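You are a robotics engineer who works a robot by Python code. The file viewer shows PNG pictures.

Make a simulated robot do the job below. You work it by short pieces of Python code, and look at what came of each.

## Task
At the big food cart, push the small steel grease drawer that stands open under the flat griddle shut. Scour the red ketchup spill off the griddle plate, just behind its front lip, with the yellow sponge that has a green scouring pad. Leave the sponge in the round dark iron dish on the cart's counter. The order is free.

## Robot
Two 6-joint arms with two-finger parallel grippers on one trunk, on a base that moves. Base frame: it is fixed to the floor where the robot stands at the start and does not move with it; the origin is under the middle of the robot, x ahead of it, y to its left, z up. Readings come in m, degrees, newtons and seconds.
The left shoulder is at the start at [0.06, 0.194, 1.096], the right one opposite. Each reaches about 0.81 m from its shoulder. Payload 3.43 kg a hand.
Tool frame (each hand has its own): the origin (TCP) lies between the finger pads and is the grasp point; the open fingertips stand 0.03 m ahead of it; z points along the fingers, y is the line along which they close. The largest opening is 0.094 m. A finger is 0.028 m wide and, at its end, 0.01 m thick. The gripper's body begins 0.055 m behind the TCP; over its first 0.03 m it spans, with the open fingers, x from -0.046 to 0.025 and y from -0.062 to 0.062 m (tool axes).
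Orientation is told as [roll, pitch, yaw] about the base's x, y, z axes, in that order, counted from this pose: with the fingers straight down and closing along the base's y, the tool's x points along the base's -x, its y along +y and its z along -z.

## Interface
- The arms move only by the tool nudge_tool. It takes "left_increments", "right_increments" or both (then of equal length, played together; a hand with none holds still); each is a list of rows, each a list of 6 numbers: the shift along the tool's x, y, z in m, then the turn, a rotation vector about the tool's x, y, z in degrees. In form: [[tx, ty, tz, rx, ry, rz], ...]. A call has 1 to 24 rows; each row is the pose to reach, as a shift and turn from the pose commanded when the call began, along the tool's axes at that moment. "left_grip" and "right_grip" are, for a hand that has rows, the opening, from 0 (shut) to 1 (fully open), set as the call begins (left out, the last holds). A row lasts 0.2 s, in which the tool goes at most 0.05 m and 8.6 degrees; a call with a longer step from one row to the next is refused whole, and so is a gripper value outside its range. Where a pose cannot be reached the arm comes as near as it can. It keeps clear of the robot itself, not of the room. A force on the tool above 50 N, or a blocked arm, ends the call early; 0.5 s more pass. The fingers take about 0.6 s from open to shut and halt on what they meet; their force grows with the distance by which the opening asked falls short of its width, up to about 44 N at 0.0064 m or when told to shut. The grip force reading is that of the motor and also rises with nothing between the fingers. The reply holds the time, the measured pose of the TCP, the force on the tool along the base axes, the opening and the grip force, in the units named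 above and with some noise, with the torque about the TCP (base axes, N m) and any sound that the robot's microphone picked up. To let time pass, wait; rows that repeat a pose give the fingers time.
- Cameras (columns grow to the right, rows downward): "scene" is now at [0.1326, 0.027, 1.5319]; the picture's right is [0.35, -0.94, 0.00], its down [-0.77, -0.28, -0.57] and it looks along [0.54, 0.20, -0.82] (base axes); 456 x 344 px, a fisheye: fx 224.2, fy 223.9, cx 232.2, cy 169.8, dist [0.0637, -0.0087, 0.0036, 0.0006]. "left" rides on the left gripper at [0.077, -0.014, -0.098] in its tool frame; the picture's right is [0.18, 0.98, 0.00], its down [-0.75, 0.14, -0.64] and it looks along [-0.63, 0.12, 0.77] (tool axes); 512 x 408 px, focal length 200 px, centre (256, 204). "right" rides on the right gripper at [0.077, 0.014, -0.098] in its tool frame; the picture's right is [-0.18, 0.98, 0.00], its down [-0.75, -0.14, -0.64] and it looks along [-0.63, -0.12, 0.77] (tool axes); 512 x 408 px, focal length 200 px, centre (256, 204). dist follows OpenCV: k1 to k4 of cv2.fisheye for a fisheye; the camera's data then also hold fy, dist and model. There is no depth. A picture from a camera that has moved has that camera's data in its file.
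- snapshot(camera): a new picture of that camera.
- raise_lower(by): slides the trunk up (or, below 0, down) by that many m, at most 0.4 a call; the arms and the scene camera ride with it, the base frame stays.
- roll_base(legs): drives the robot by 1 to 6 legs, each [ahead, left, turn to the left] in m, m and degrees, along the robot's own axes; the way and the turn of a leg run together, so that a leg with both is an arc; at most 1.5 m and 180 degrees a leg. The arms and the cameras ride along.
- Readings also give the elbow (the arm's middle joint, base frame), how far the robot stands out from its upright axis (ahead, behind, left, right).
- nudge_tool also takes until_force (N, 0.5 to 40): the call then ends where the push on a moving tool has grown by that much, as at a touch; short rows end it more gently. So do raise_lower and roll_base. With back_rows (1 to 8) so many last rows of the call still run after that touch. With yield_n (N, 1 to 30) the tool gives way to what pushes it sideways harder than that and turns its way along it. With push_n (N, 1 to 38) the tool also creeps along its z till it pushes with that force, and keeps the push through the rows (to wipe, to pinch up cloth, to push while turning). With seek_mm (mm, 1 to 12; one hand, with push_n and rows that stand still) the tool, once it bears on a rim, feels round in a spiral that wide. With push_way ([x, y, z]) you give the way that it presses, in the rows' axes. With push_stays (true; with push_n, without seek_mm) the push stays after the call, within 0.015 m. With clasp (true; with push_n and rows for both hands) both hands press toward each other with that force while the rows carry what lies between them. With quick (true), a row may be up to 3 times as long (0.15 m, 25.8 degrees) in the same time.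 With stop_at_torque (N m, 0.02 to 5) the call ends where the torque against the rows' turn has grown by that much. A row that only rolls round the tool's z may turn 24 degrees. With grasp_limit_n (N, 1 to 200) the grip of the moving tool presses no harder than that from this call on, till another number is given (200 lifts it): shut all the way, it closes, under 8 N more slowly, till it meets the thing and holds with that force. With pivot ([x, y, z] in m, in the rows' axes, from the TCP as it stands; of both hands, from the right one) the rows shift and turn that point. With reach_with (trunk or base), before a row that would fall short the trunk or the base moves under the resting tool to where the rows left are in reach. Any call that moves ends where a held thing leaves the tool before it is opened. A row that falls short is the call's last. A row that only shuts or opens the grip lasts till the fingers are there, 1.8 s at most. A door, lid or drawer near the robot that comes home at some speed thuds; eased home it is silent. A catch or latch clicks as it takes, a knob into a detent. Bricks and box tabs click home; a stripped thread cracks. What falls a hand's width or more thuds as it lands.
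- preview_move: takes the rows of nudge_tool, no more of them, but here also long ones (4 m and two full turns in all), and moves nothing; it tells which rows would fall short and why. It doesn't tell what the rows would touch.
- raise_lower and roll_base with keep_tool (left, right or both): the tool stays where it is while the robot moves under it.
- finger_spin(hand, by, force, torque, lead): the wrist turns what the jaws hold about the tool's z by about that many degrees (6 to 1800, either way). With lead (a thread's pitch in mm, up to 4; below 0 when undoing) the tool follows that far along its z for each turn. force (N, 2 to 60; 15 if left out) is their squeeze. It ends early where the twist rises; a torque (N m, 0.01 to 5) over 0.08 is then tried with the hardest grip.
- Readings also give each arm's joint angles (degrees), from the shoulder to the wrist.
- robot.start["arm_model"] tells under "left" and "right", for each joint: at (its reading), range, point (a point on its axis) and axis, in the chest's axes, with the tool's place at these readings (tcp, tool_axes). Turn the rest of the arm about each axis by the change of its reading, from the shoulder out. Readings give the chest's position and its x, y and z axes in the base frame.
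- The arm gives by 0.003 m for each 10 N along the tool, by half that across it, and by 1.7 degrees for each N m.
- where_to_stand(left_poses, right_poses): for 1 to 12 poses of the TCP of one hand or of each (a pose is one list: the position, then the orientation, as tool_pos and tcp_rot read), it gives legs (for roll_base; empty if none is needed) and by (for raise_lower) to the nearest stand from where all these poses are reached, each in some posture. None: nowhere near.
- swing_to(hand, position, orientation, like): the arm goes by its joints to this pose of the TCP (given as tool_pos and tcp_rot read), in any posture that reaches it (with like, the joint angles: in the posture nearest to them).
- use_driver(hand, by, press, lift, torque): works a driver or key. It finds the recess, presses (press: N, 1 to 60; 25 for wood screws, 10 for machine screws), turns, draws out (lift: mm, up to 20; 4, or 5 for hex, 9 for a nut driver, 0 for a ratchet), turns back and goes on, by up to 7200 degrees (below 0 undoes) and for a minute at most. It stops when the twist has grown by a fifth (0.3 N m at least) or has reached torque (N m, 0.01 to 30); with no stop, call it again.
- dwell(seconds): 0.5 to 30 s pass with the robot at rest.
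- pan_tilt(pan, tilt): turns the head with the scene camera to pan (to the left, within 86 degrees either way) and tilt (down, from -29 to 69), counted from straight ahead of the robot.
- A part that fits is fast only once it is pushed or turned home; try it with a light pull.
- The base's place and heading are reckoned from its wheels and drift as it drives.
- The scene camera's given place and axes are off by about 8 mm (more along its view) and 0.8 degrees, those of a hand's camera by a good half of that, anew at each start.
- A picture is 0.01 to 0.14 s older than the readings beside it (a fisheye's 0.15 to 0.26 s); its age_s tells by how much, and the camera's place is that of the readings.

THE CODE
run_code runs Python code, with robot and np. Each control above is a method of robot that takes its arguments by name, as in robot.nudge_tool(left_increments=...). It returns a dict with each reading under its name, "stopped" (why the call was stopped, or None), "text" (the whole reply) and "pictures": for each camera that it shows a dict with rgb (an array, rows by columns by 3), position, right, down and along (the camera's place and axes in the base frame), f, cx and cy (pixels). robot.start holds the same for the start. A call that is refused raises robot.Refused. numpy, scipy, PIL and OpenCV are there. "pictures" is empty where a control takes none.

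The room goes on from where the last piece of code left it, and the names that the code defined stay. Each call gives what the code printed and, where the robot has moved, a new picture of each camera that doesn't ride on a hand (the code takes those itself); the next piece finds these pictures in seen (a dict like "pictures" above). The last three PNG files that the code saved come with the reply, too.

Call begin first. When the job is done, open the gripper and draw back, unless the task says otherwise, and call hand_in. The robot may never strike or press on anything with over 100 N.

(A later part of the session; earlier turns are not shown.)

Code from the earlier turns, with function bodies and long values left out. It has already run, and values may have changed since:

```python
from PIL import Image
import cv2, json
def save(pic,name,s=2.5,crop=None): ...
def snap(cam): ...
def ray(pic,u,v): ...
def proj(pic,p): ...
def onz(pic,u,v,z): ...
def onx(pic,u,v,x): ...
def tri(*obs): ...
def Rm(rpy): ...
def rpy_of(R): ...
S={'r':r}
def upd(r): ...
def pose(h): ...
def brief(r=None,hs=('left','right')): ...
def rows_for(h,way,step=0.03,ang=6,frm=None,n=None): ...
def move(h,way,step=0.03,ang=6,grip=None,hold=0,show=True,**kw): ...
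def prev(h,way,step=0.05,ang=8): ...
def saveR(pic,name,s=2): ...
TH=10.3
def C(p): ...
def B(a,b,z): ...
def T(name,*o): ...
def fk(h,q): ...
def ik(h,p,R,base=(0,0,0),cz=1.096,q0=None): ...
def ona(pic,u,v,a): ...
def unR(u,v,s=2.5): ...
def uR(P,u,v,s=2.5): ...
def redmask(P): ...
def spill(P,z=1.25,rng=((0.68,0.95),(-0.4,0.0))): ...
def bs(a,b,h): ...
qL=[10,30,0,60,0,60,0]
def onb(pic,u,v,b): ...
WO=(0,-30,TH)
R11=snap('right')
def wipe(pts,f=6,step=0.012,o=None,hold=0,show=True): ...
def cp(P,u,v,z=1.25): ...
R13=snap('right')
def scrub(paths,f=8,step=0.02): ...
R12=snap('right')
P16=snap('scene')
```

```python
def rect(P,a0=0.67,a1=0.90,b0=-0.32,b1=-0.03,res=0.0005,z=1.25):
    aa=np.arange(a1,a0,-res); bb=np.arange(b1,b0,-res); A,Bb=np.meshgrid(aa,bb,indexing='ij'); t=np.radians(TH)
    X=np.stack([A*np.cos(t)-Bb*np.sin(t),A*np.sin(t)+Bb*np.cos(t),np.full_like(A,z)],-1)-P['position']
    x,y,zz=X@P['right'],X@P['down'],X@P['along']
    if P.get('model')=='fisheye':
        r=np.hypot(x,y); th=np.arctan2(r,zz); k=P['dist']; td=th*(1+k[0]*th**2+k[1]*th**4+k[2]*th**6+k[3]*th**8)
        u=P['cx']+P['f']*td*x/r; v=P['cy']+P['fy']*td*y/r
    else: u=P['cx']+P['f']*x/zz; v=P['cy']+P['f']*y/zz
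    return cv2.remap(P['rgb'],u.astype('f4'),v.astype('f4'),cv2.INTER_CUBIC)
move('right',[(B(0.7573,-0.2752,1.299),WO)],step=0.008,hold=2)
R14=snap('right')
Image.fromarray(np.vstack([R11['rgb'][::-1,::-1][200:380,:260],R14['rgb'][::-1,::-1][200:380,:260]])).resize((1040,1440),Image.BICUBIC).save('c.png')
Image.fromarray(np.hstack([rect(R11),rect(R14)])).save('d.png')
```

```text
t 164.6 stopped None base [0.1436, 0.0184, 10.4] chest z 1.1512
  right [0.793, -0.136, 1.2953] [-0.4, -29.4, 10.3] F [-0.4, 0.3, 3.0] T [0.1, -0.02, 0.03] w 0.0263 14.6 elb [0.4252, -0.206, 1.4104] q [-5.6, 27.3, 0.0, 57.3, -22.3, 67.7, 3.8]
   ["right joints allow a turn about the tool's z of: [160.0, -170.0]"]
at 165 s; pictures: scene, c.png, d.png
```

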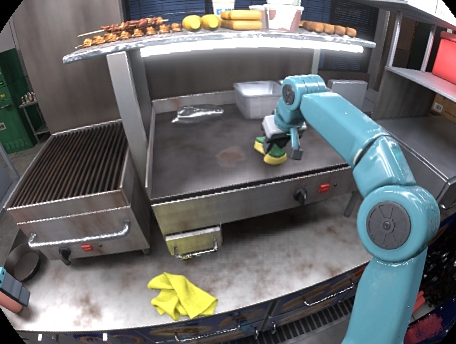

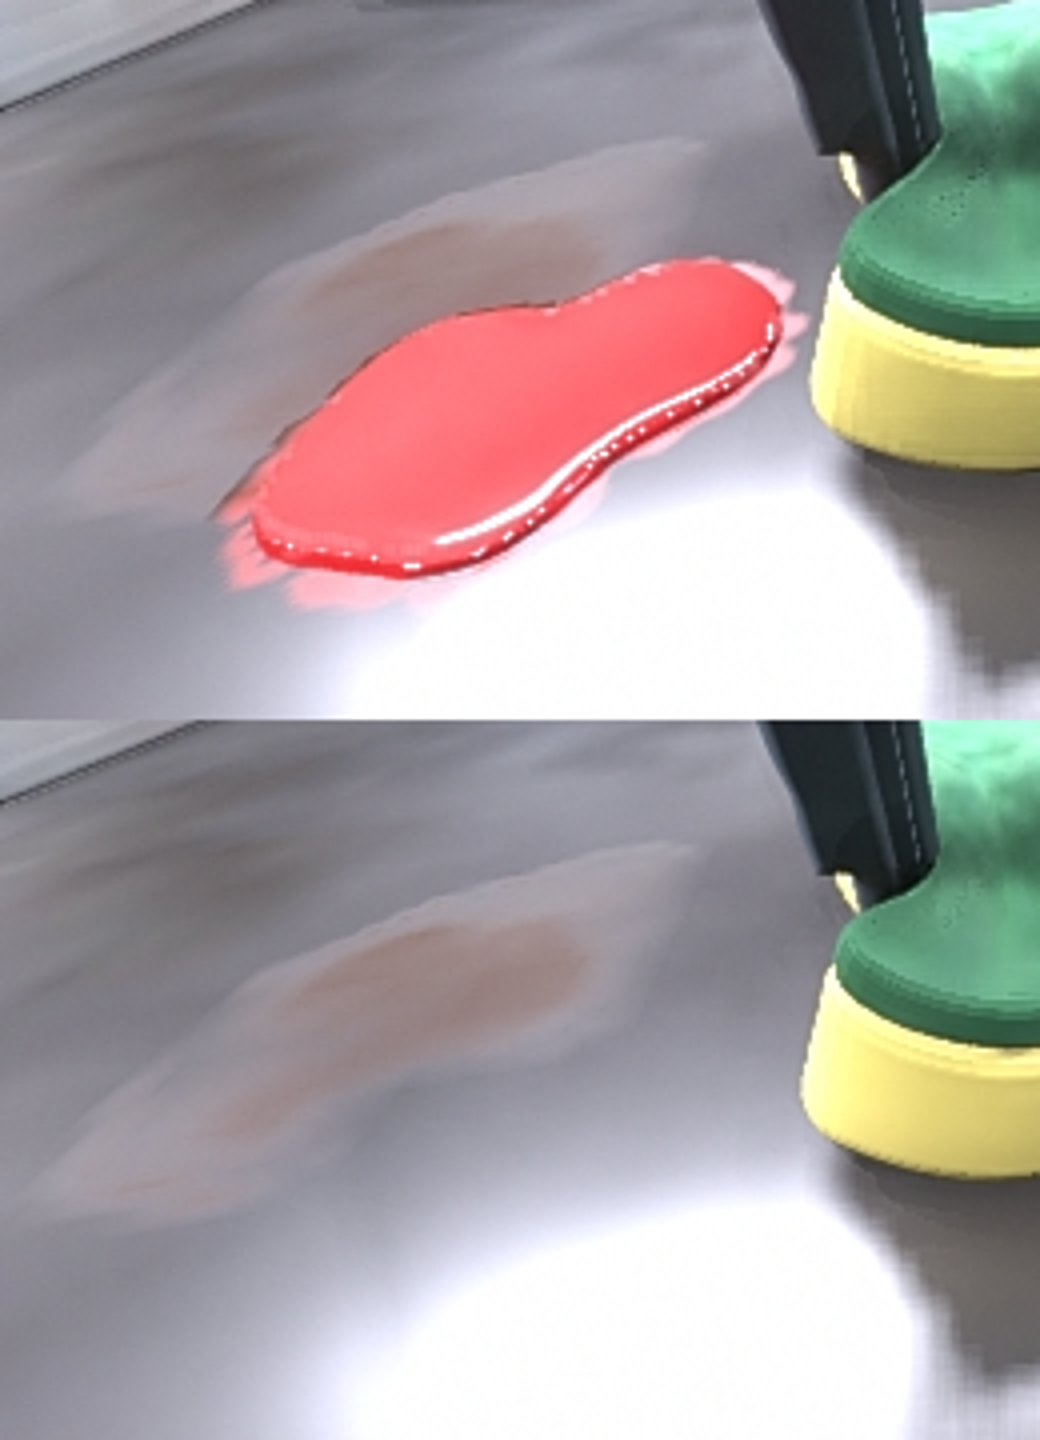

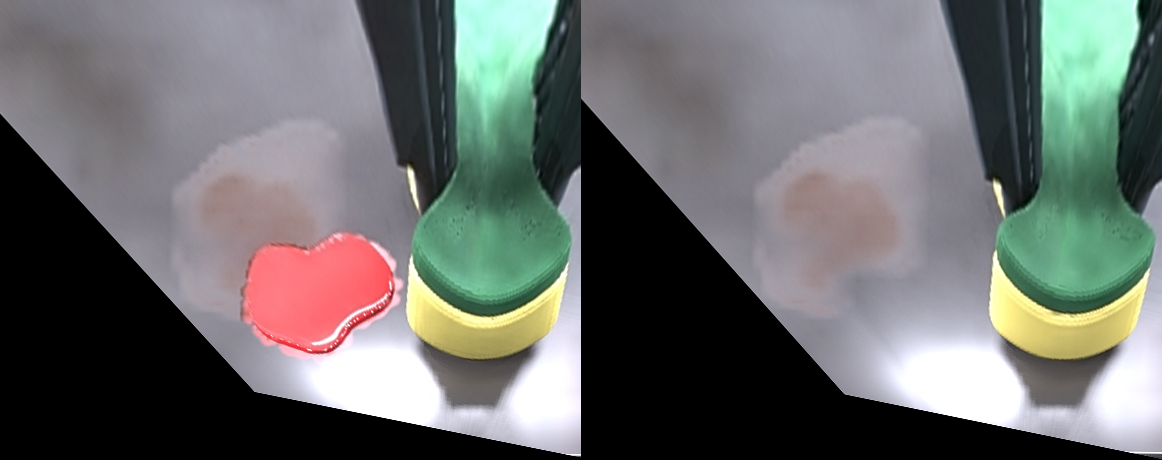

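```python
wipe([(0.757,-0.275)],hold=3,f=8,o=WO,show=False)
scrub([[(a,-0.275),(a,-0.05),(a,-0.275)] for a in (0.73,0.752,0.775)]+[[(0.795,-0.24),(0.795,-0.10),(0.795,-0.24)],[(0.745,-0.26),(0.745,-0.07),(0.74,-0.26)]],f=9,step=0.023)
p=C(S['r']['right_tool_pos'])
move('right',[(B(p[0],p[1],1.32),WO),(B(0.72,-0.32,1.34),(0,-25,TH+25))],step=0.015,ang=4)
R15=snap('right'); saveR(R15,'r.png',2.5)
P17=snap('scene'); save(P17,'s.png',8,(160,110,320,220))
```

```text
None [ 0.7315 -0.2736  1.2891] [-0.5, 3.5, 8.4] 0.0267
None [ 0.7514 -0.2745  1.289 ] [-1.0, 3.1, 8.9] 0.0268
None [ 0.7742 -0.2748  1.29  ] [-0.5, 2.8, 8.1] 0.0267
None [ 0.7959 -0.2404  1.2892] [0.2, 3.0, 8.9] 0.0268
None [ 0.74   -0.2606  1.2881] [-0.4, 3.8, 9.2] 0.0268
t 191.0 stopped None base [0.1436, 0.0184, 10.4] chest z 1.1503
  right [0.7659, -0.1874, 1.3377] [0.1, -24.3, 35.6] F [-0.1, -0.8, -0.1] T [-0.02, -0.02, 0.0] w 0.0261 12.4 elb [0.4522, -0.2161, 1.3789] q [2.1, 33.4, 0.0, 29.9, -7.6, 94.3, -33.3]
   ["right joints allow a turn about the tool's z of: [200.0, -140.0]"]
at 191 s; pictures: scene, r.png, s.png
```

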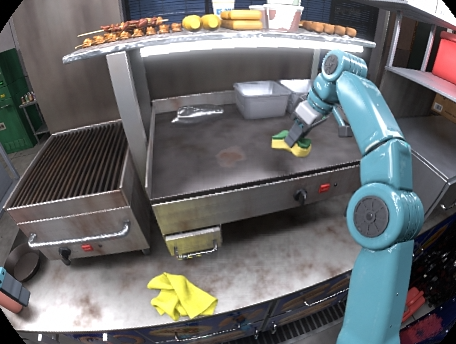

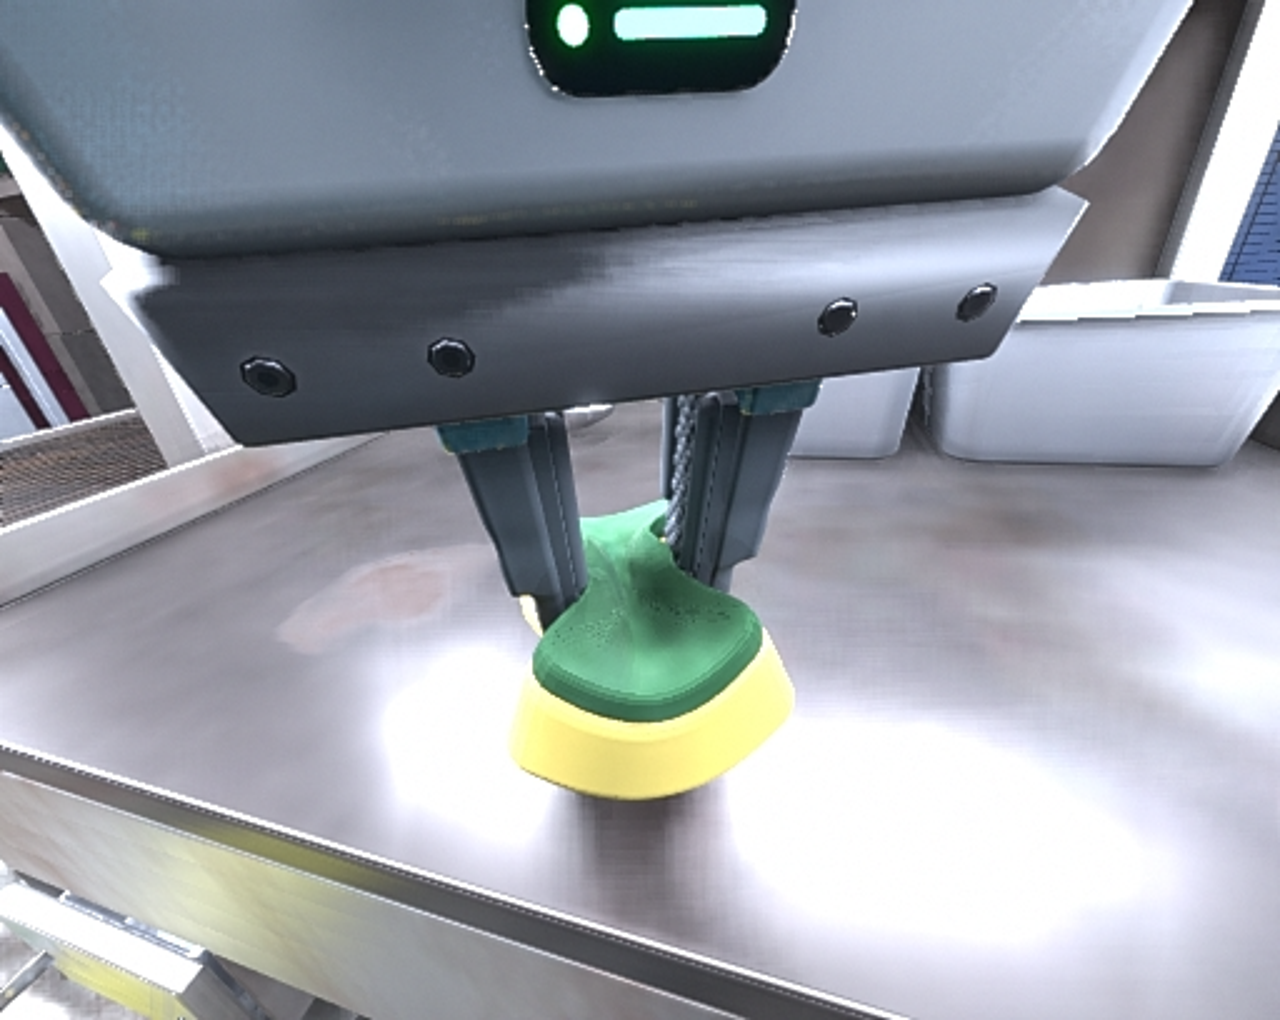

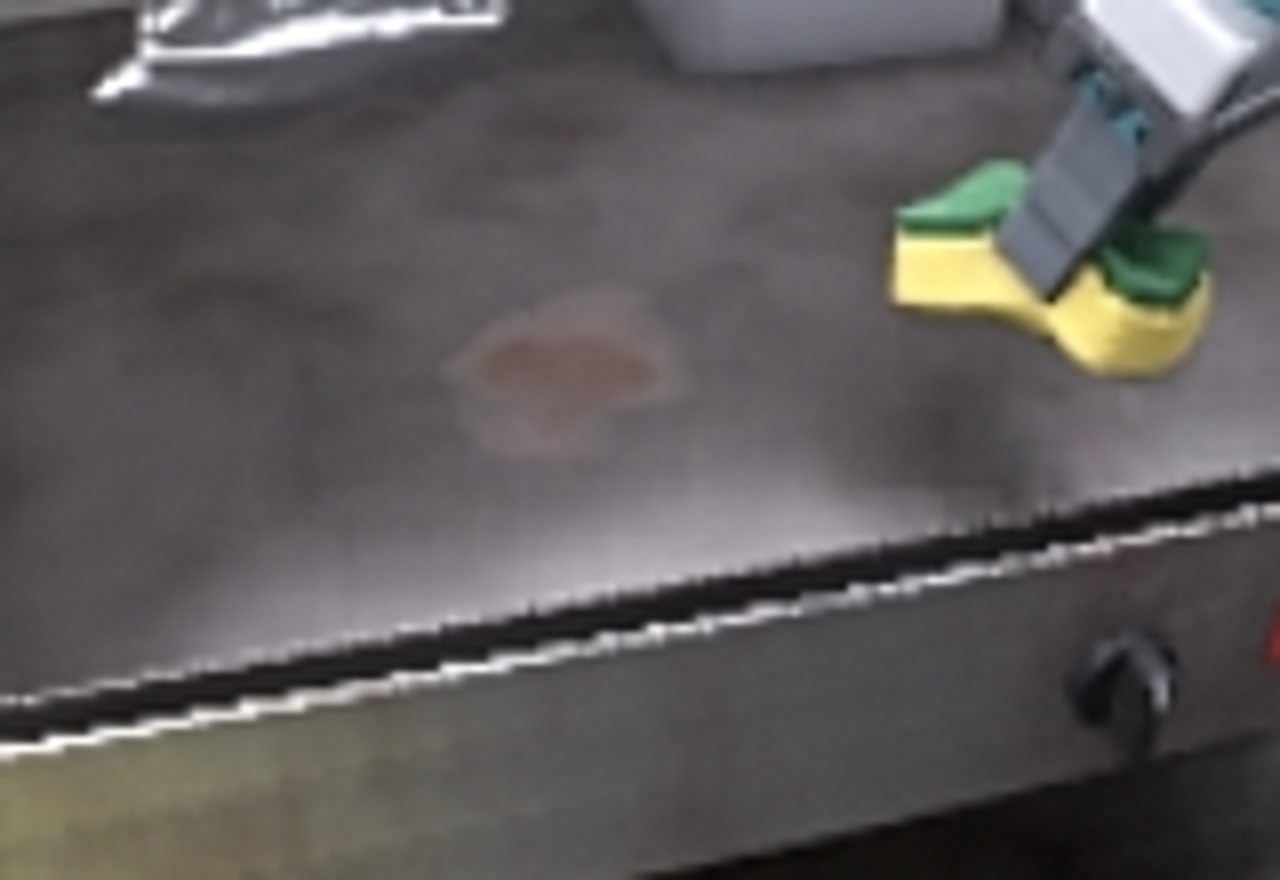

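```python
move('right',[(B(0.70,-0.20,1.35),(0,-28,TH+5)),(B(0.72,-0.06,1.34),(0,-28,TH-20))],step=0.02,ang=4)
R16=snap('right'); saveR(R16,'r.png',2.5)
P18=snap('scene')
move('right',[(B(0.60,-0.10,1.37),(0,-30,TH))],step=0.02,ang=4)
R17=snap('right'); saveR(R17,'r2.png',2)
Image.fromarray(np.vstack([np.hstack([rect(R15,b0=-0.34,b1=0.0),rect(R16,b0=-0.34,b1=0.0)]),np.hstack([rect(P17,b0=-0.34,b1=0.0),rect(R17,b0=-0.34,b1=0.0)])])).save('d.png')
```

```text
t 194.5 stopped None base [0.1436, 0.0184, 10.4] chest z 1.1485
  right [0.7196, 0.0695, 1.3382] [-0.3, -28.1, -9.8] F [-0.6, -0.5, -1.2] T [0.0, 0.0, 0.02] w 0.0261 12.5 elb [0.427, -0.0701, 1.3911] q [-34.5, 43.5, 0.0, 37.4, -38.9, 91.1, 46.1]
   ["right joints allow a turn about the tool's z of: [120.0, -210.0]"]
t 197.1 stopped None base [0.1437, 0.0185, 10.4] chest z 1.1485
  right [0.6097, 0.0101, 1.3698] [0.1, -30.2, 10.2] F [0.5, 0.2, -0.6] T [-0.01, 0.02, -0.01] w 0.0261 12.9 elb [0.3205, -0.1996, 1.4571] q [-38.5, 10.6, 0.0, 80.2, -34.0, 77.2, 37.3]
   ["right joints allow a turn about the tool's z of: [130.0, -210.0]"]
at 197 s; pictures: scene, r.png, r2.png, d.png
```

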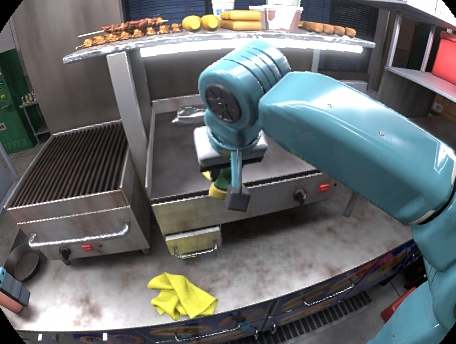

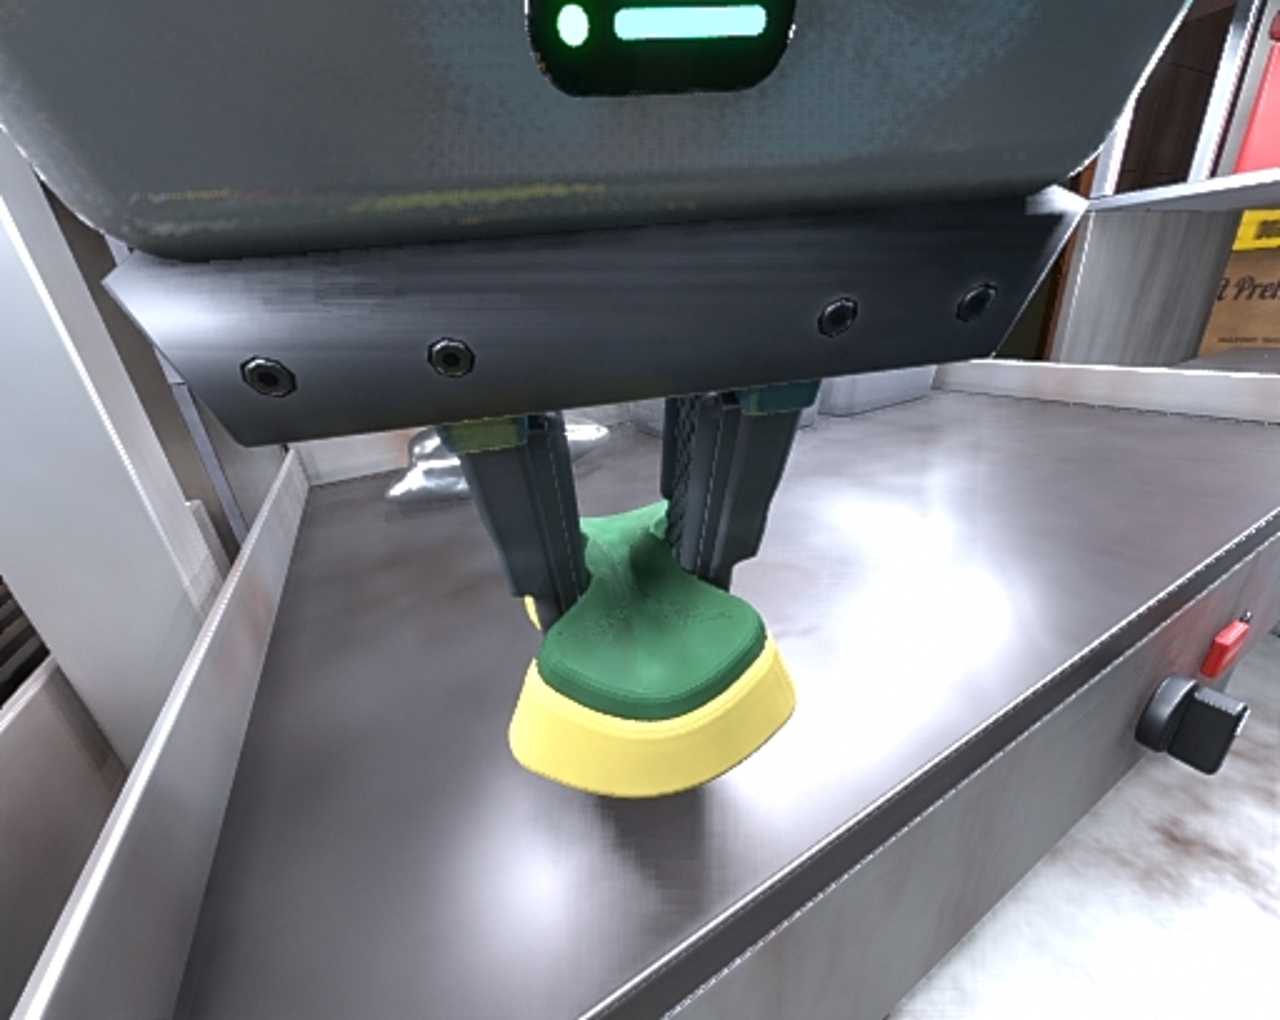

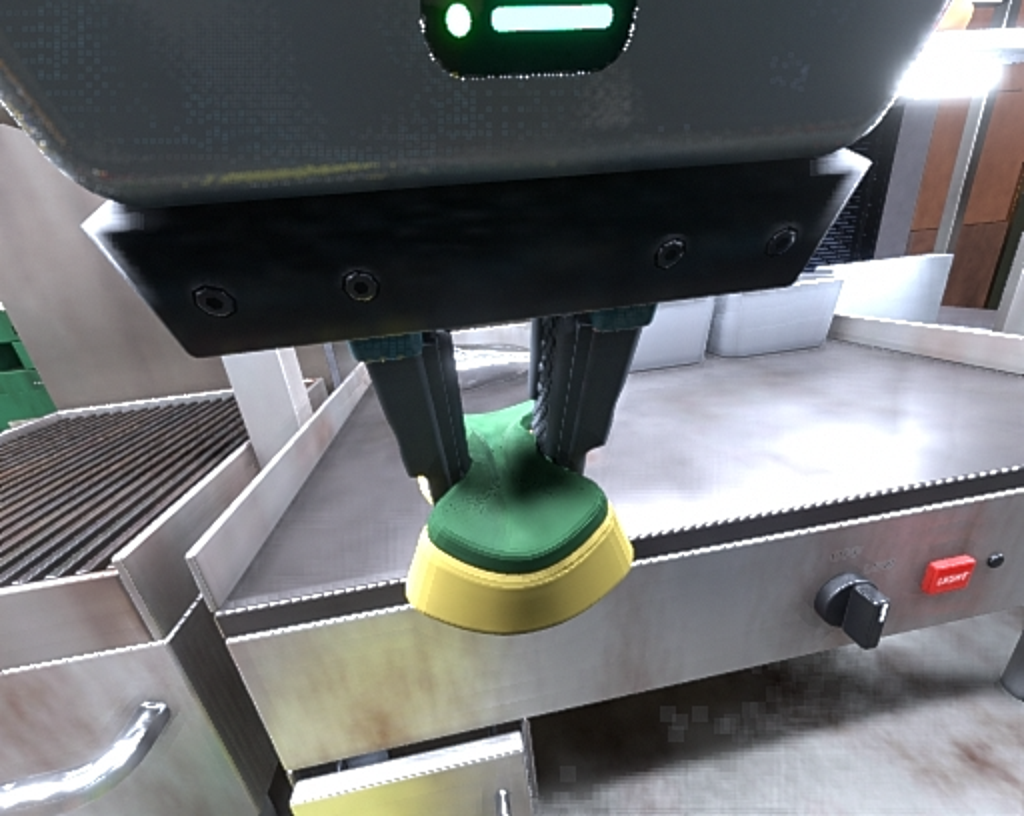

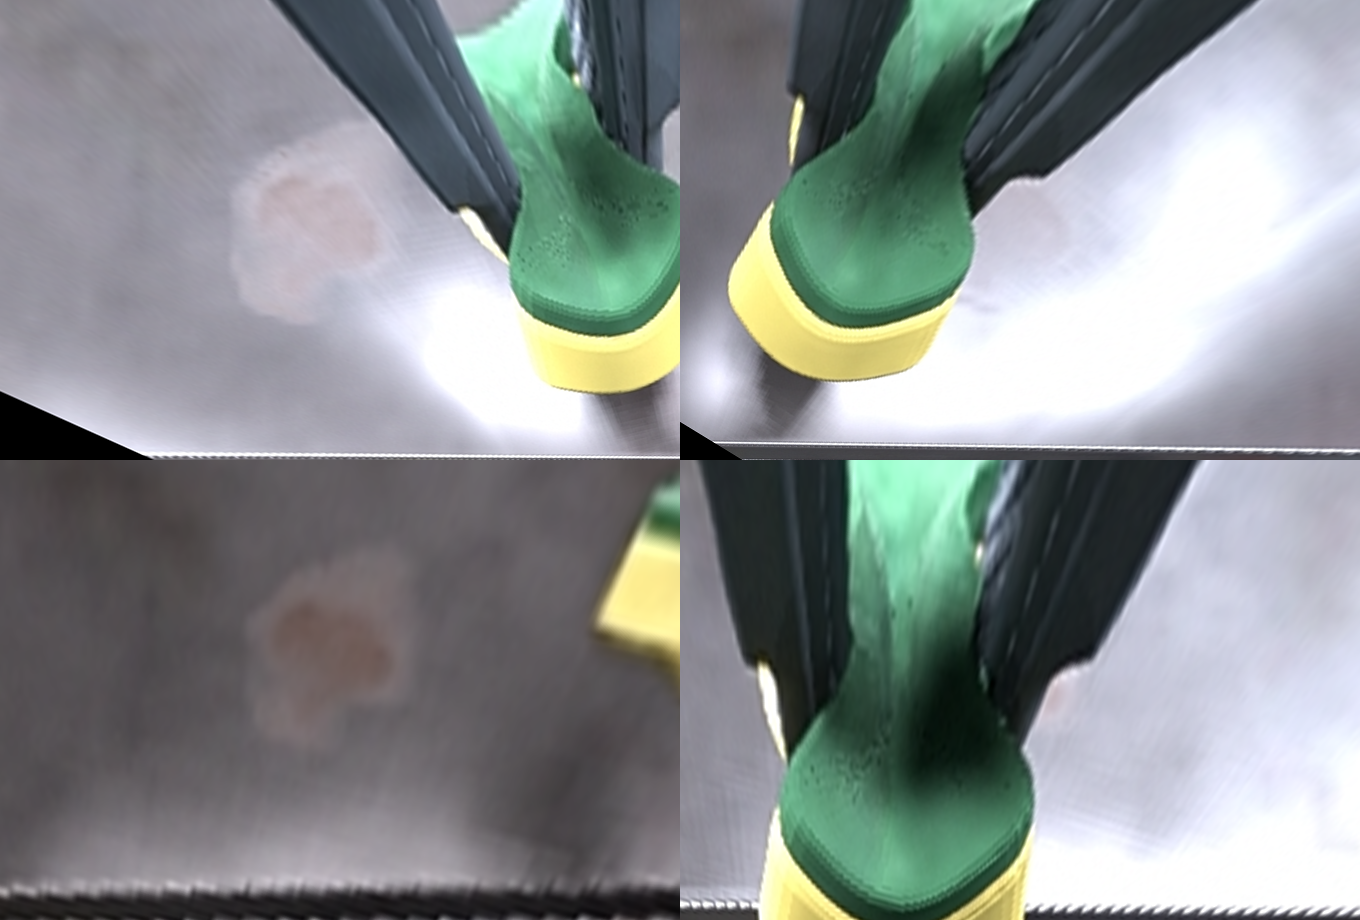

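```python
move('right',[(B(0.54,-0.13,1.33),(0,-30,TH))],step=0.02)
upd(robot.roll_base(legs=[[0.0,0.16,0]]))
upd(robot.raise_lower(by=-0.055)); brief()
PO=(0,-30,TH+22)
way=[(B(0.54,0.14,1.16),(0,-30,TH+18)),(B(0.585,0.235,1.02),PO)]
t=prev('right',way+[(B(0.585,0.235,0.975),PO)])
if 'every row' in t:
    move('right',way,step=0.02,ang=4)
    upd(robot.pan_tilt(pan=10,tilt=52))
    R18=snap('right'); saveR(R18,'r.png',2)
    L7=snap('left'); saveR(L7,'l.png',2)
```

```text
t 199.1 stopped None base [0.1436, 0.0184, 10.4] chest z 1.1485
  right [0.5552, -0.0313, 1.3281] [0.1, -30.1, 10.1] F [-0.5, -0.8, -0.3] T [0.0, -0.01, -0.01] w 0.0261 12.7 elb [0.2706, -0.2582, 1.4553] q [-39.3, -3.0, 0.0, 102.2, -35.4, 70.8, 43.0]
   ["right joints allow a turn about the tool's z of: [130.0, -210.0]"]
t 203.8 stopped None base [0.1188, 0.1684, 10.4] chest z 1.0945
  left [0.36, 0.579, 1.2524] [0.0, -0.2, 10.0] F [-0.6, 1.0, 0.2] T [0.03, 0.04, 0.03] w 0.0941 0.1 elb [0.1037, 0.474, 1.397] q [7.0, -9.7, 0.0, 91.3, -20.0, 95.3, -9.7]
  right [0.5272, 0.1201, 1.2744] [0.1, -30.1, 10.1] F [1.7, 0.3, -0.8] T [0.04, 0.0, 0.03] w 0.0261 13.0 elb [0.2396, -0.1069, 1.4002] q [-39.3, -3.1, 0.0, 102.2, -35.4, 71.0, 42.9]
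every row is in reach
t 207.9 stopped None base [0.1188, 0.1684, 10.4] chest z 1.0953
  right [0.5324, 0.3374, 1.0195] [-0.1, -29.8, 32.3] F [0.5, -0.8, 0.3] T [-0.03, 0.0, -0.03] w 0.0261 13.0 elb [0.3552, 0.0742, 1.3677] q [-42.9, 36.4, 0.0, 113.0, -60.5, 27.7, 70.0]
   ["right joints allow a turn about the tool's z of: [100.0, -240.0]"]
at 209 s; pictures: scene, r.png, l.png
```

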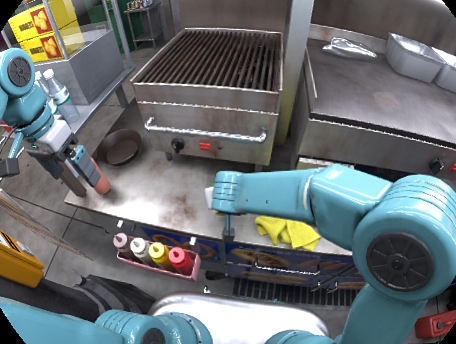

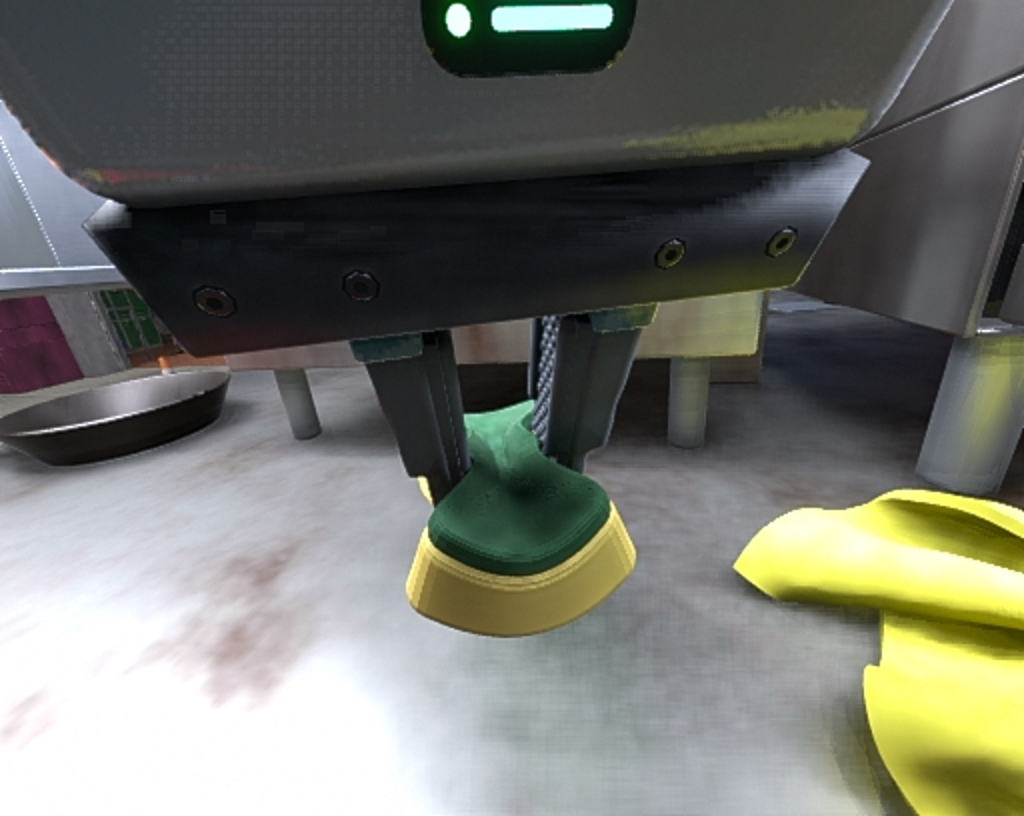

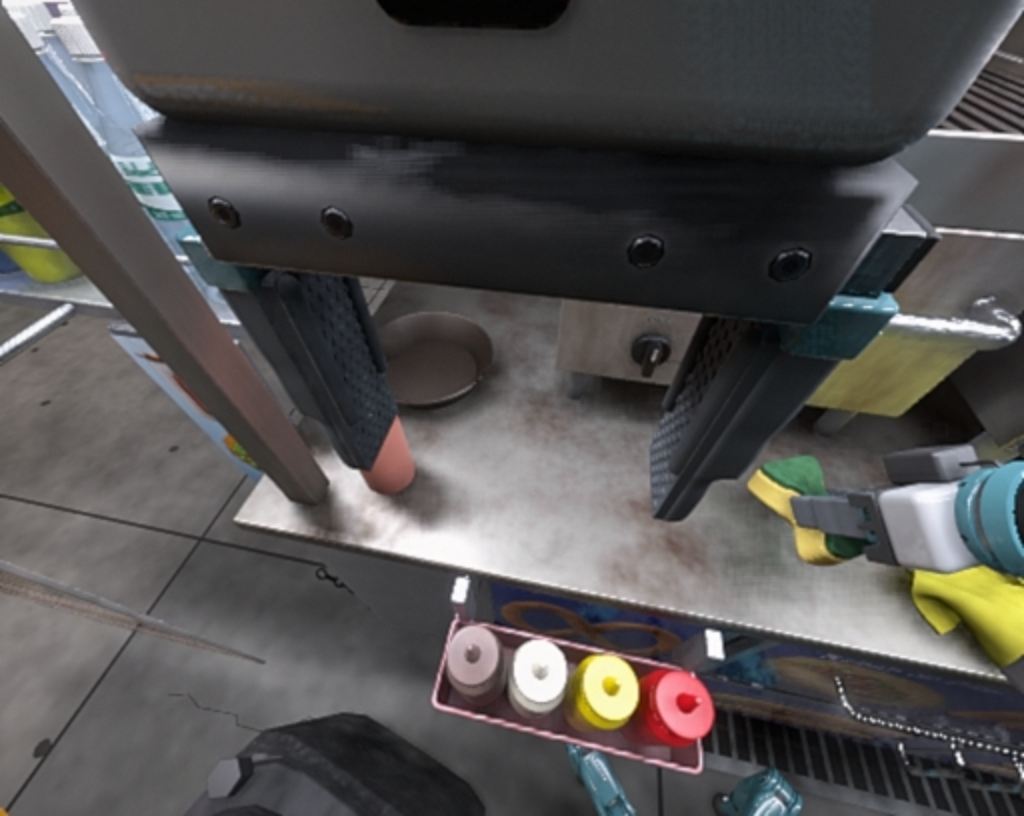

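```python
r=move('right',[(B(0.585,0.235,0.972),PO)],step=0.004,until_force=2)
for g in (0.5,0.7,0.92):
    r=upd(robot.nudge_tool(right_increments=[[0]*6]*2,right_grip=g))
brief(r,('right',))
move('right',[(B(0.565,0.225,1.06),PO)],step=0.015)
R19=snap('right'); saveR(R19,'r.png',2)
move('right',[(B(0.52,0.10,1.16),(0,-25,TH+15)),(B(0.48,-0.06,1.22),(0,-15,TH+5))],step=0.03,ang=5)
L8=snap('left'); saveR(L8,'l.png',2.5)
P19=snap('scene'); save(P19,'s.png',3)
```

```text
t 212.1 stopped stopped in row 12 (right hand): the force on the tool changed by as much as was asked; the commanded pose now lies on the row's line, as far along as the tool got base [0.1188, 0.1684, 10.4] chest z 1.0954
  right [0.5332, 0.3363, 0.9798] [0.0, -29.9, 32.3] F [-0.5, 0.7, 1.4] T [0.02, -0.05, 0.02] w 0.0261 13.3 elb [0.3718, 0.0877, 1.3547] q [-41.3, 40.7, 0.0, 115.5, -74.5, 24.3, 84.0]
   ["right joints allow a turn about the tool's z of: [90.0, -250.0]", "stopped in row 12 (right hand): the force on the tool changed by as much as was asked; the commanded pose now lies on the row's line, as far along as the tool got"]
t 215.2 stopped None base [0.1188, 0.1684, 10.4] chest z 1.0954
  right [0.5323, 0.337, 0.9797] [0.0, -29.9, 32.3] F [-0.3, -0.2, 0.1] T [0.04, 0.02, 0.0] w 0.0861 0.2 elb [0.37, 0.0931, 1.3539] q [-41.5, 40.8, 0.0, 115.4, -74.4, 24.4, 84.0]
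   ["right joints allow a turn about the tool's z of: [90.0, -250.0]"]
t 216.9 stopped None base [0.1188, 0.1684, 10.4] chest z 1.0954
  right [0.5162, 0.3207, 1.0615] [0.0, -29.9, 32.4] F [0.0, 0.1, 0.2] T [0.01, -0.01, 0.02] w 0.0861 0.1 elb [0.3328, 0.0428, 1.386] q [-45.0, 28.8, 0.0, 115.4, -52.5, 31.4, 62.8]
   ["right joints allow a turn about the tool's z of: [110.0, -230.0]"]
t 219.8 stopped None base [0.1188, 0.1684, 10.4] chest z 1.0954
  right [0.4803, 0.0269, 1.2187] [0.4, -15.4, 15.3] F [-0.5, -0.4, 0.1] T [-0.03, 0.0, -0.03] w 0.0861 0.0 elb [0.1911, -0.1423, 1.3885] q [-22.9, -14.4, 0.0, 113.4, -23.3, 74.5, 20.1]
   ["right joints allow a turn about the tool's z of: [150.0, -190.0]"]
at 220 s; pictures: scene, r.png, l.png, s.png
```

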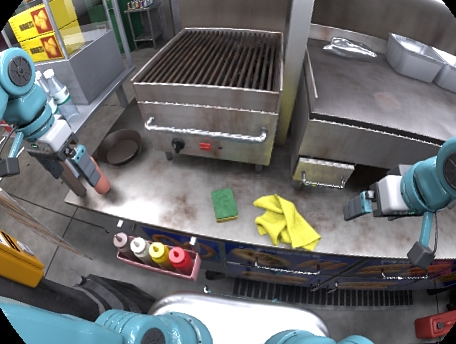

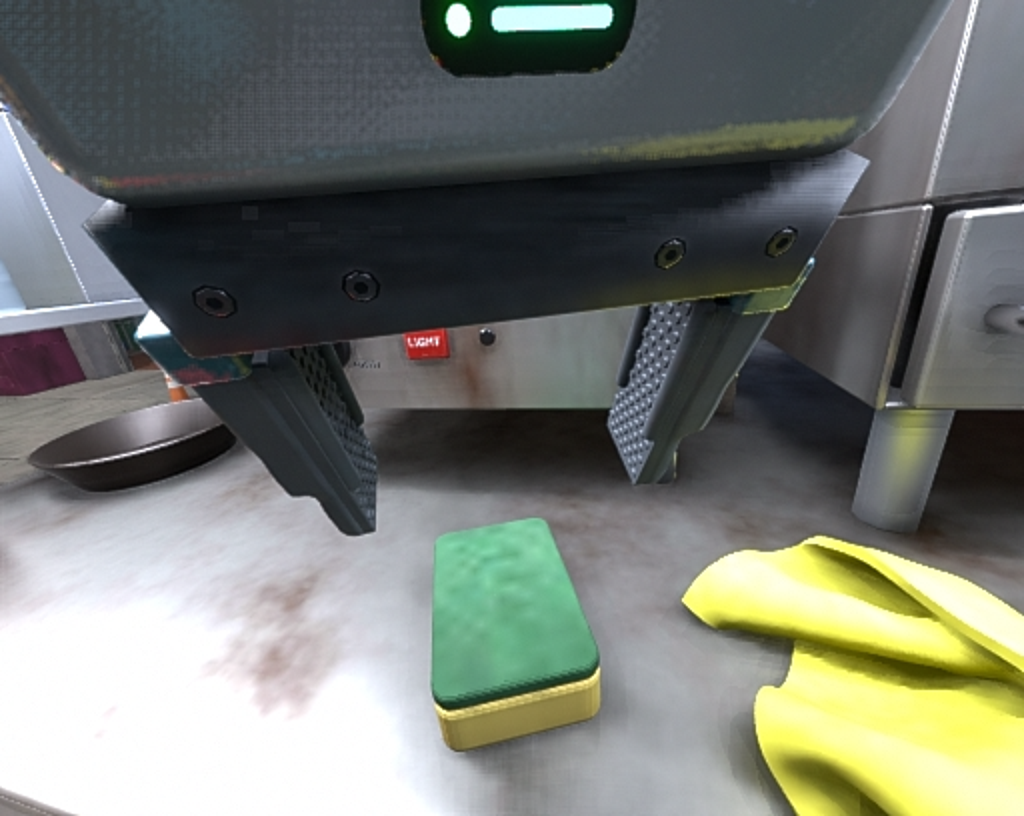

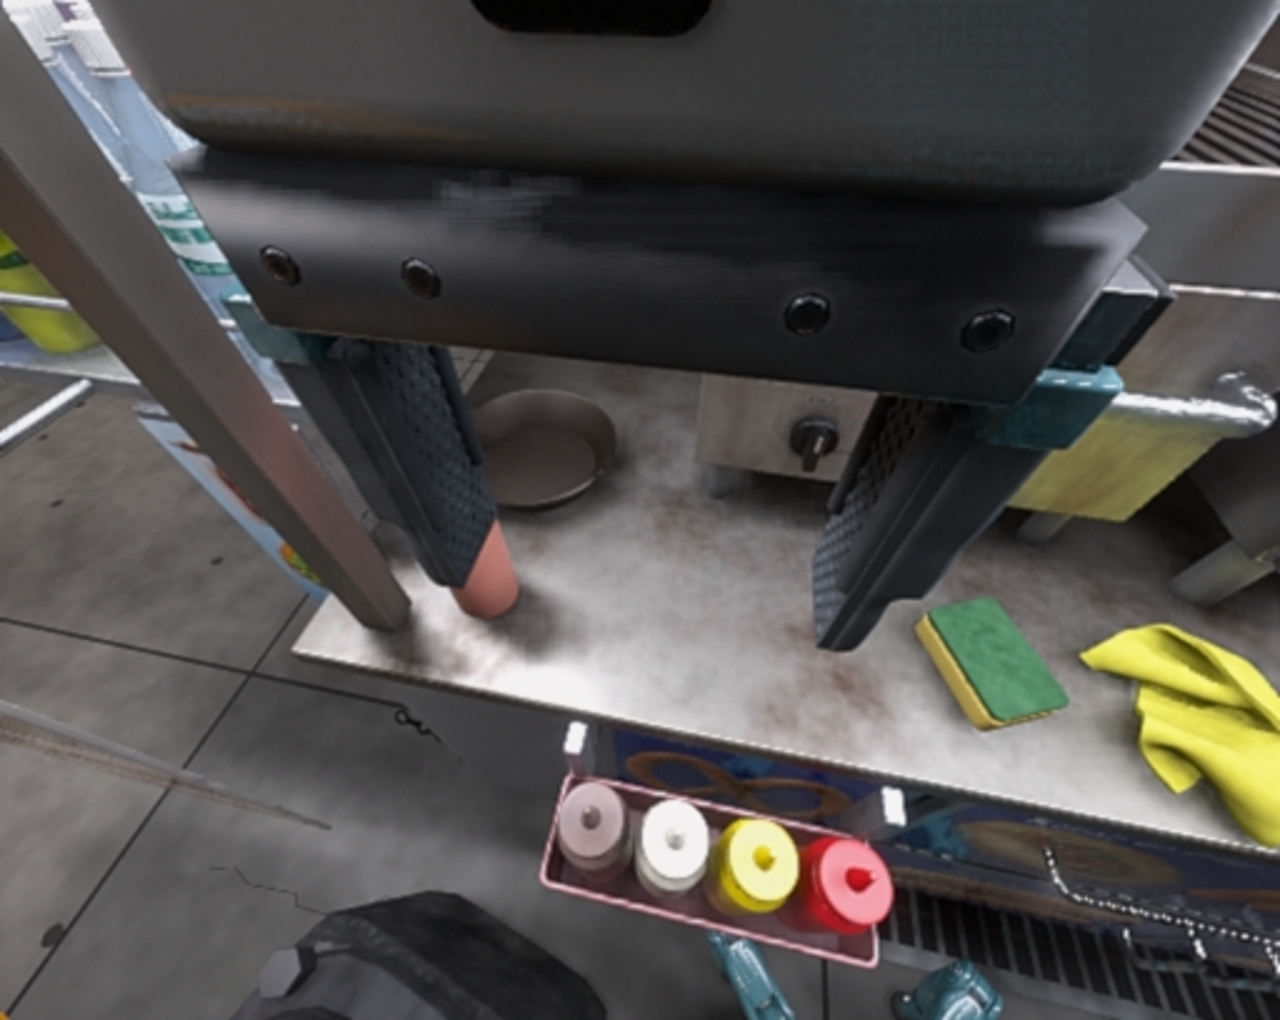

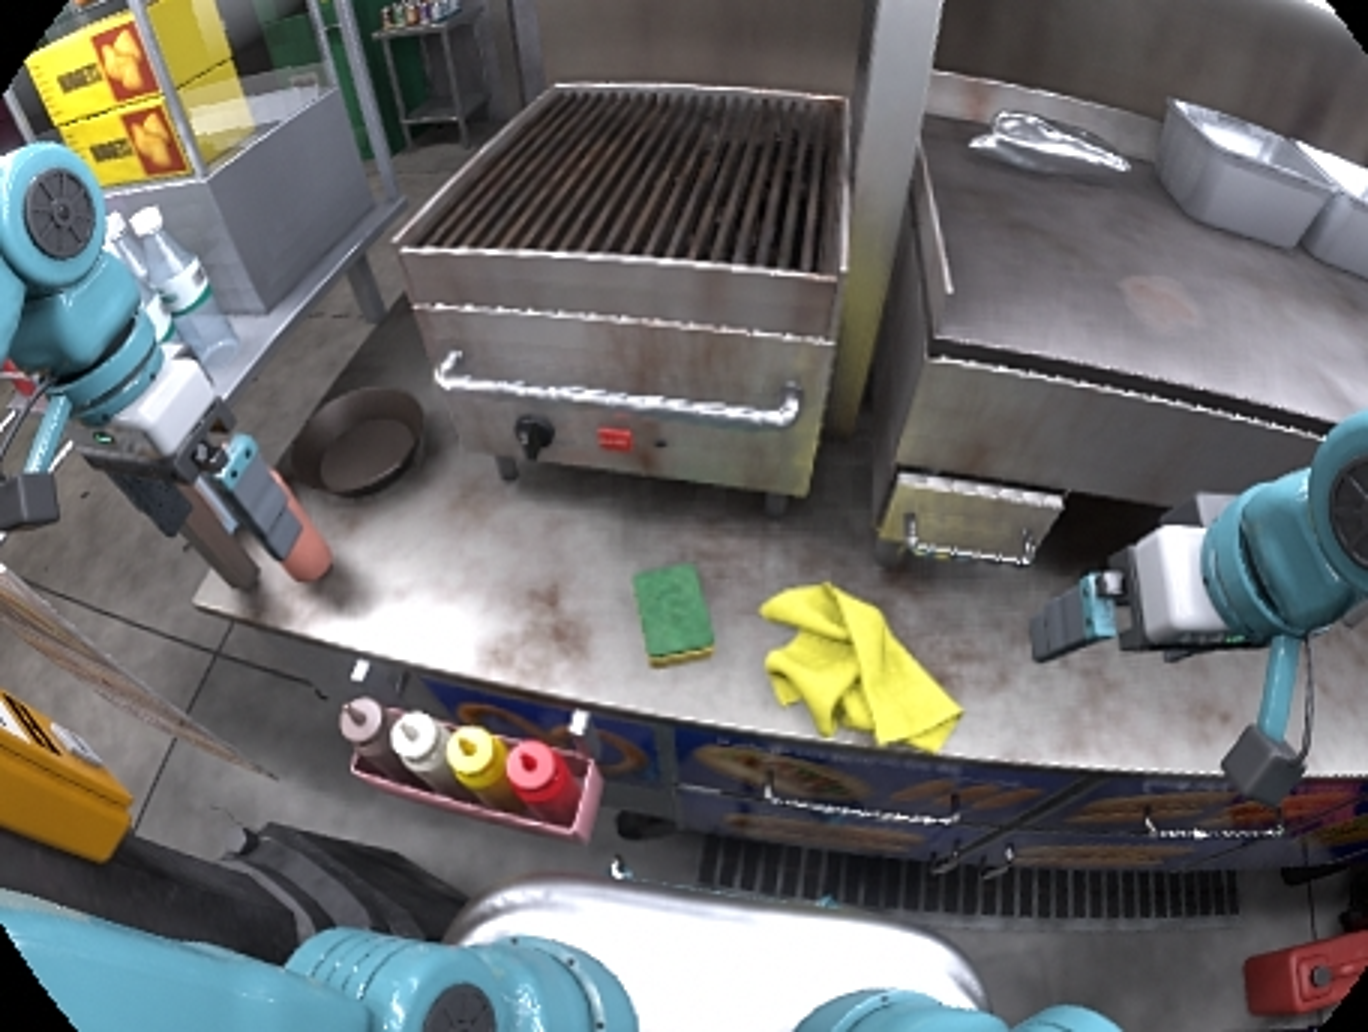

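```python
cs=np.array([C(onz(R19,*unR(u,v,2),0.962)) for u,v in((433,537),(545,515),(601,662),(430,700))]); ax=(cs[0]+cs[1]-cs[2]-cs[3])/2
ang=np.degrees(np.arctan2(ax[1],ax[0])); sc=cs.mean(0); print(sc,ang)
print('L8',np.array([C(onz(L8,*unR(u,v),0.962)) for u,v in((925,610),(994,595),(1070,701),(996,723))]).mean(0))
def circ(pts):
    pts=np.array(pts)[:,:2]; A=np.c_[2*pts,np.ones(len(pts))]; s=np.linalg.lstsq(A,(pts**2).sum(1),rcond=None)[0]; return s[:2].round(4),round(float(np.sqrt(s[2]+s[0]**2+s[1]**2)),4)
for z in (0.965,0.975):
    print(z,'L8',circ([C(onz(L8,*unR(u,v),z)) for u,v in((480,408),(540,389),(600,407),(617,440),(590,485),(520,507))]),
      'R19',circ([C(onz(R19,*unR(u,v,2),z)) for u,v in((28,460),(70,428),(150,405),(70,468),(150,452),(215,428))]),
      'P19',circ([C(onz(P19,u/3,v/3,z)) for u,v in((289,460),(320,410),(385,388),(424,415),(400,467),(335,493))]))
print('bottle',C(onz(L8,*unR(487,590),0.93)))
LO=(0,-25,TH+ang); d=np.array([np.cos(np.radians(ang)),np.sin(np.radians(ang))])
g=sc[:2]-0.009*d
way=[(B(0.50,0.36,1.18),(0,-15,TH+10)),(B(*(g-0.025*d),1.05),LO)]
t=prev('left',way+[(B(*g,0.974),LO)])
bp=S['r']['robot x, y, heading']
for yw in (20,30,40): print(yw,ik('left',B(0.745,0.68,0.985),(0,-25,TH+yw),bp,1.095,qL),ik('left',B(0.735,0.67,1.06),(0,-25,TH+yw),bp,1.095,qL))
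if 'every row' in t:
    move('left',way,step=0.02,ang=4,grip=0.95)
    L9=snap('left'); saveR(L9,'l.png',2)
```

```text
[0.5929 0.2432 0.962 ] 21.85898737824802
L8 [0.602 0.239 0.962]
0.965 L8 (array([0.7749, 0.6861]), 0.0959) R19 (array([0.7749, 0.7025]), 0.1068) P19 (array([0.7634, 0.6889]), 0.0939)
0.975 L8 (array([0.7647, 0.6811]), 0.0934) R19 (array([0.7521, 0.6663]), 0.0992) P19 (array([0.755 , 0.6796]), 0.0922)
bottle [0.6008 0.6814 0.93  ]
every row is in reach
20 (array([ 30.,  44.,   0.,  59., -16.,  43.,  -6.]), 0.0, array([0.319, 0.593, 1.245])) (array([ 27.,  37.,   0.,  58., -16.,  51.,  -6.]), 0.0, array([0.304, 0.578, 1.28 ]))
30 (array([ 29.,  44.,   0.,  60., -23.,  43.,  10.]), 0.0, array([0.323, 0.588, 1.248])) (array([ 26.,  37.,   0.,  59., -23.,  51.,   9.]), 0.0, array([0.307, 0.573, 1.282]))
40 (array([ 27.,  45.,   0.,  59., -30.,  45.,  25.]), 0.0, array([0.329, 0.583, 1.246])) (array([ 24.,  38.,   0.,  58., -29.,  53.,  24.]), 0.0, array([0.313, 0.569, 1.281]))
t 224.2 stopped None base [0.1188, 0.1684, 10.4] chest z 1.0954
  left [0.513, 0.326, 1.0495] [0.1, -25.2, 32.1] F [0.6, -0.3, -0.1] T [0.0, 0.0, 0.0] w 0.089 0.0 elb [0.25, 0.4192, 1.3933] q [-33.4, 19.6, 0.0, 124.3, -56.0, 46.7, 94.6]
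   ["left joints allow a turn about the tool's z of: [260.0, -70.0]"]
at 224 s; pictures: scene, l.png
```

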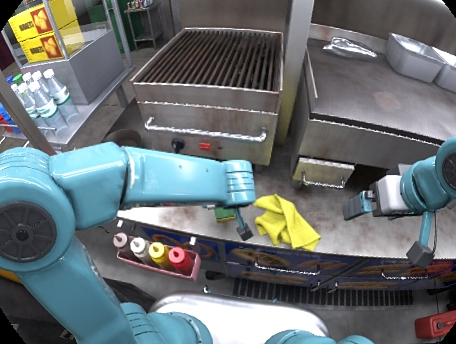

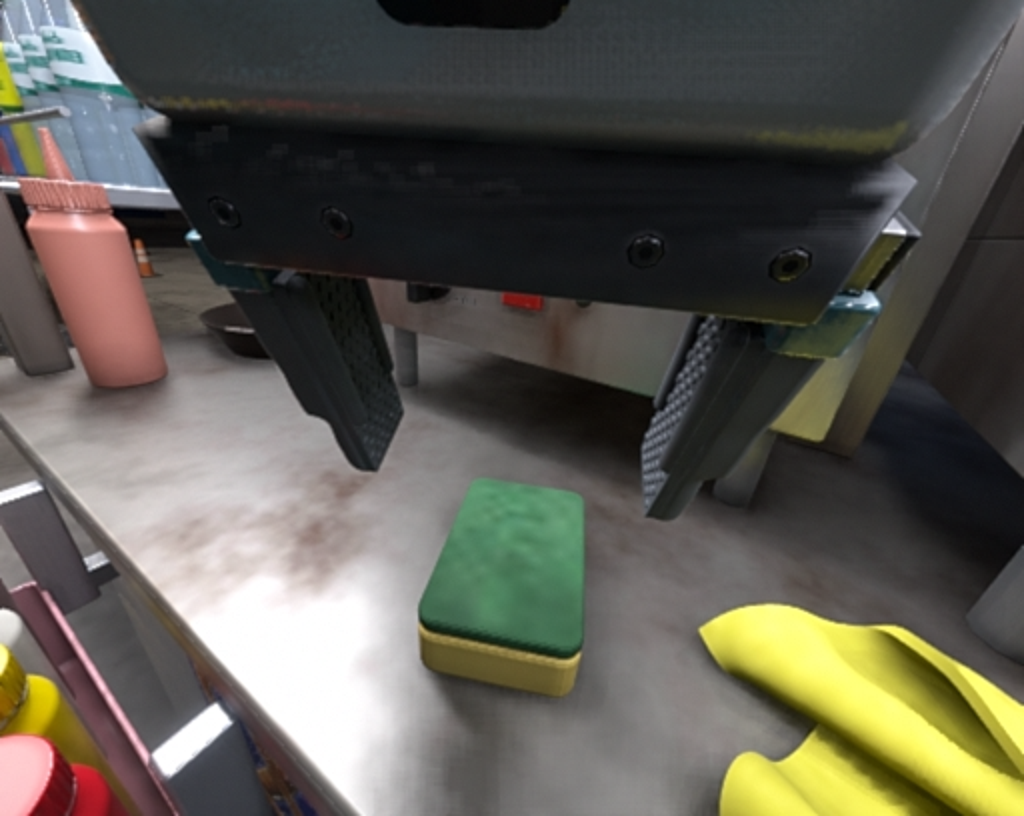

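```python
cs=np.array([C(onz(L9,*unR(u,v,2),0.962)) for u,v in((474,475),(585,493),(584,650),(415,612))]); print(cs.mean(0))
sc2=(cs.mean(0)+sc)/2; g=sc2[:2]-0.009*d
move('left',[(B(*(g-0.008*d),1.0),LO)],step=0.015)
move('left',[(B(*g,0.974),LO)],step=0.005,until_force=6)
r=upd(robot.nudge_tool(left_increments=[[0]*6]*5,left_grip=0.40)); brief(r,('left',))
move('left',[(B(*(g-0.01*d),1.05),LO)],step=0.012)
L10=snap('left'); saveR(L10,'l.png',2)
R20=snap('right'); saveR(R20,'r.png',2)
```

```text
[0.6018 0.2432 0.962 ]
t 225.4 stopped None base [0.1188, 0.1684, 10.4] chest z 1.0954
  left [0.5291, 0.3373, 0.9983] [-0.3, -25.0, 32.4] F [0.2, -0.1, -0.6] T [0.0, 0.0, -0.02] w 0.089 0.1 elb [0.2848, 0.4142, 1.3764] q [-28.0, 26.2, 0.0, 125.8, -66.5, 39.8, 102.9]
   ["left joints allow a turn about the tool's z of: [270.0, -70.0]"]
t 227.1 stopped None base [0.1188, 0.1684, 10.4] chest z 1.0954
  left [0.5373, 0.3426, 0.9763] [0.2, -24.8, 32.0] F [-1.1, 0.3, 0.5] T [0.01, -0.03, -0.01] w 0.089 0.1 elb [0.3082, 0.411, 1.3672] q [-25.7, 30.1, 0.0, 125.4, -71.5, 37.9, 106.9]
   ["left joints allow a turn about the tool's z of: [280.0, -60.0]"]
t 228.4 stopped stopped in row 2 (left hand): the held thing left the tool; the commanded pose is now the measured one base [0.1188, 0.1684, 10.4] chest z 1.0954
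  left [0.5362, 0.343, 0.9772] [0.0, -25.2, 32.1] F [-0.1, -0.6, 2.0] T [0.01, -0.02, -0.03] w 0.0424 5.9 elb [0.3039, 0.4134, 1.3677] q [-25.9, 29.8, 0.0, 125.5, -71.7, 38.0, 107.1]
   ["left joints allow a turn about the tool's z of: [280.0, -60.0]", 'stopped in row 2 (left hand): the held thing left the tool; the commanded pose is now the measured one']
t 230.3 stopped None base [0.1188, 0.1684, 10.4] chest z 1.0954
  left [0.5277, 0.3356, 1.0502] [0.1, -24.4, 32.1] F [-0.2, 0.3, -0.7] T [0.02, 0.0, -0.01] w 0.0388 6.9 elb [0.2538, 0.421, 1.3907] q [-30.9, 20.4, 0.0, 121.6, -54.7, 46.3, 90.6]
   ["left joints allow a turn about the tool's z of: [260.0, -80.0]"]
at 230 s; pictures: scene, l.png, r.png
```

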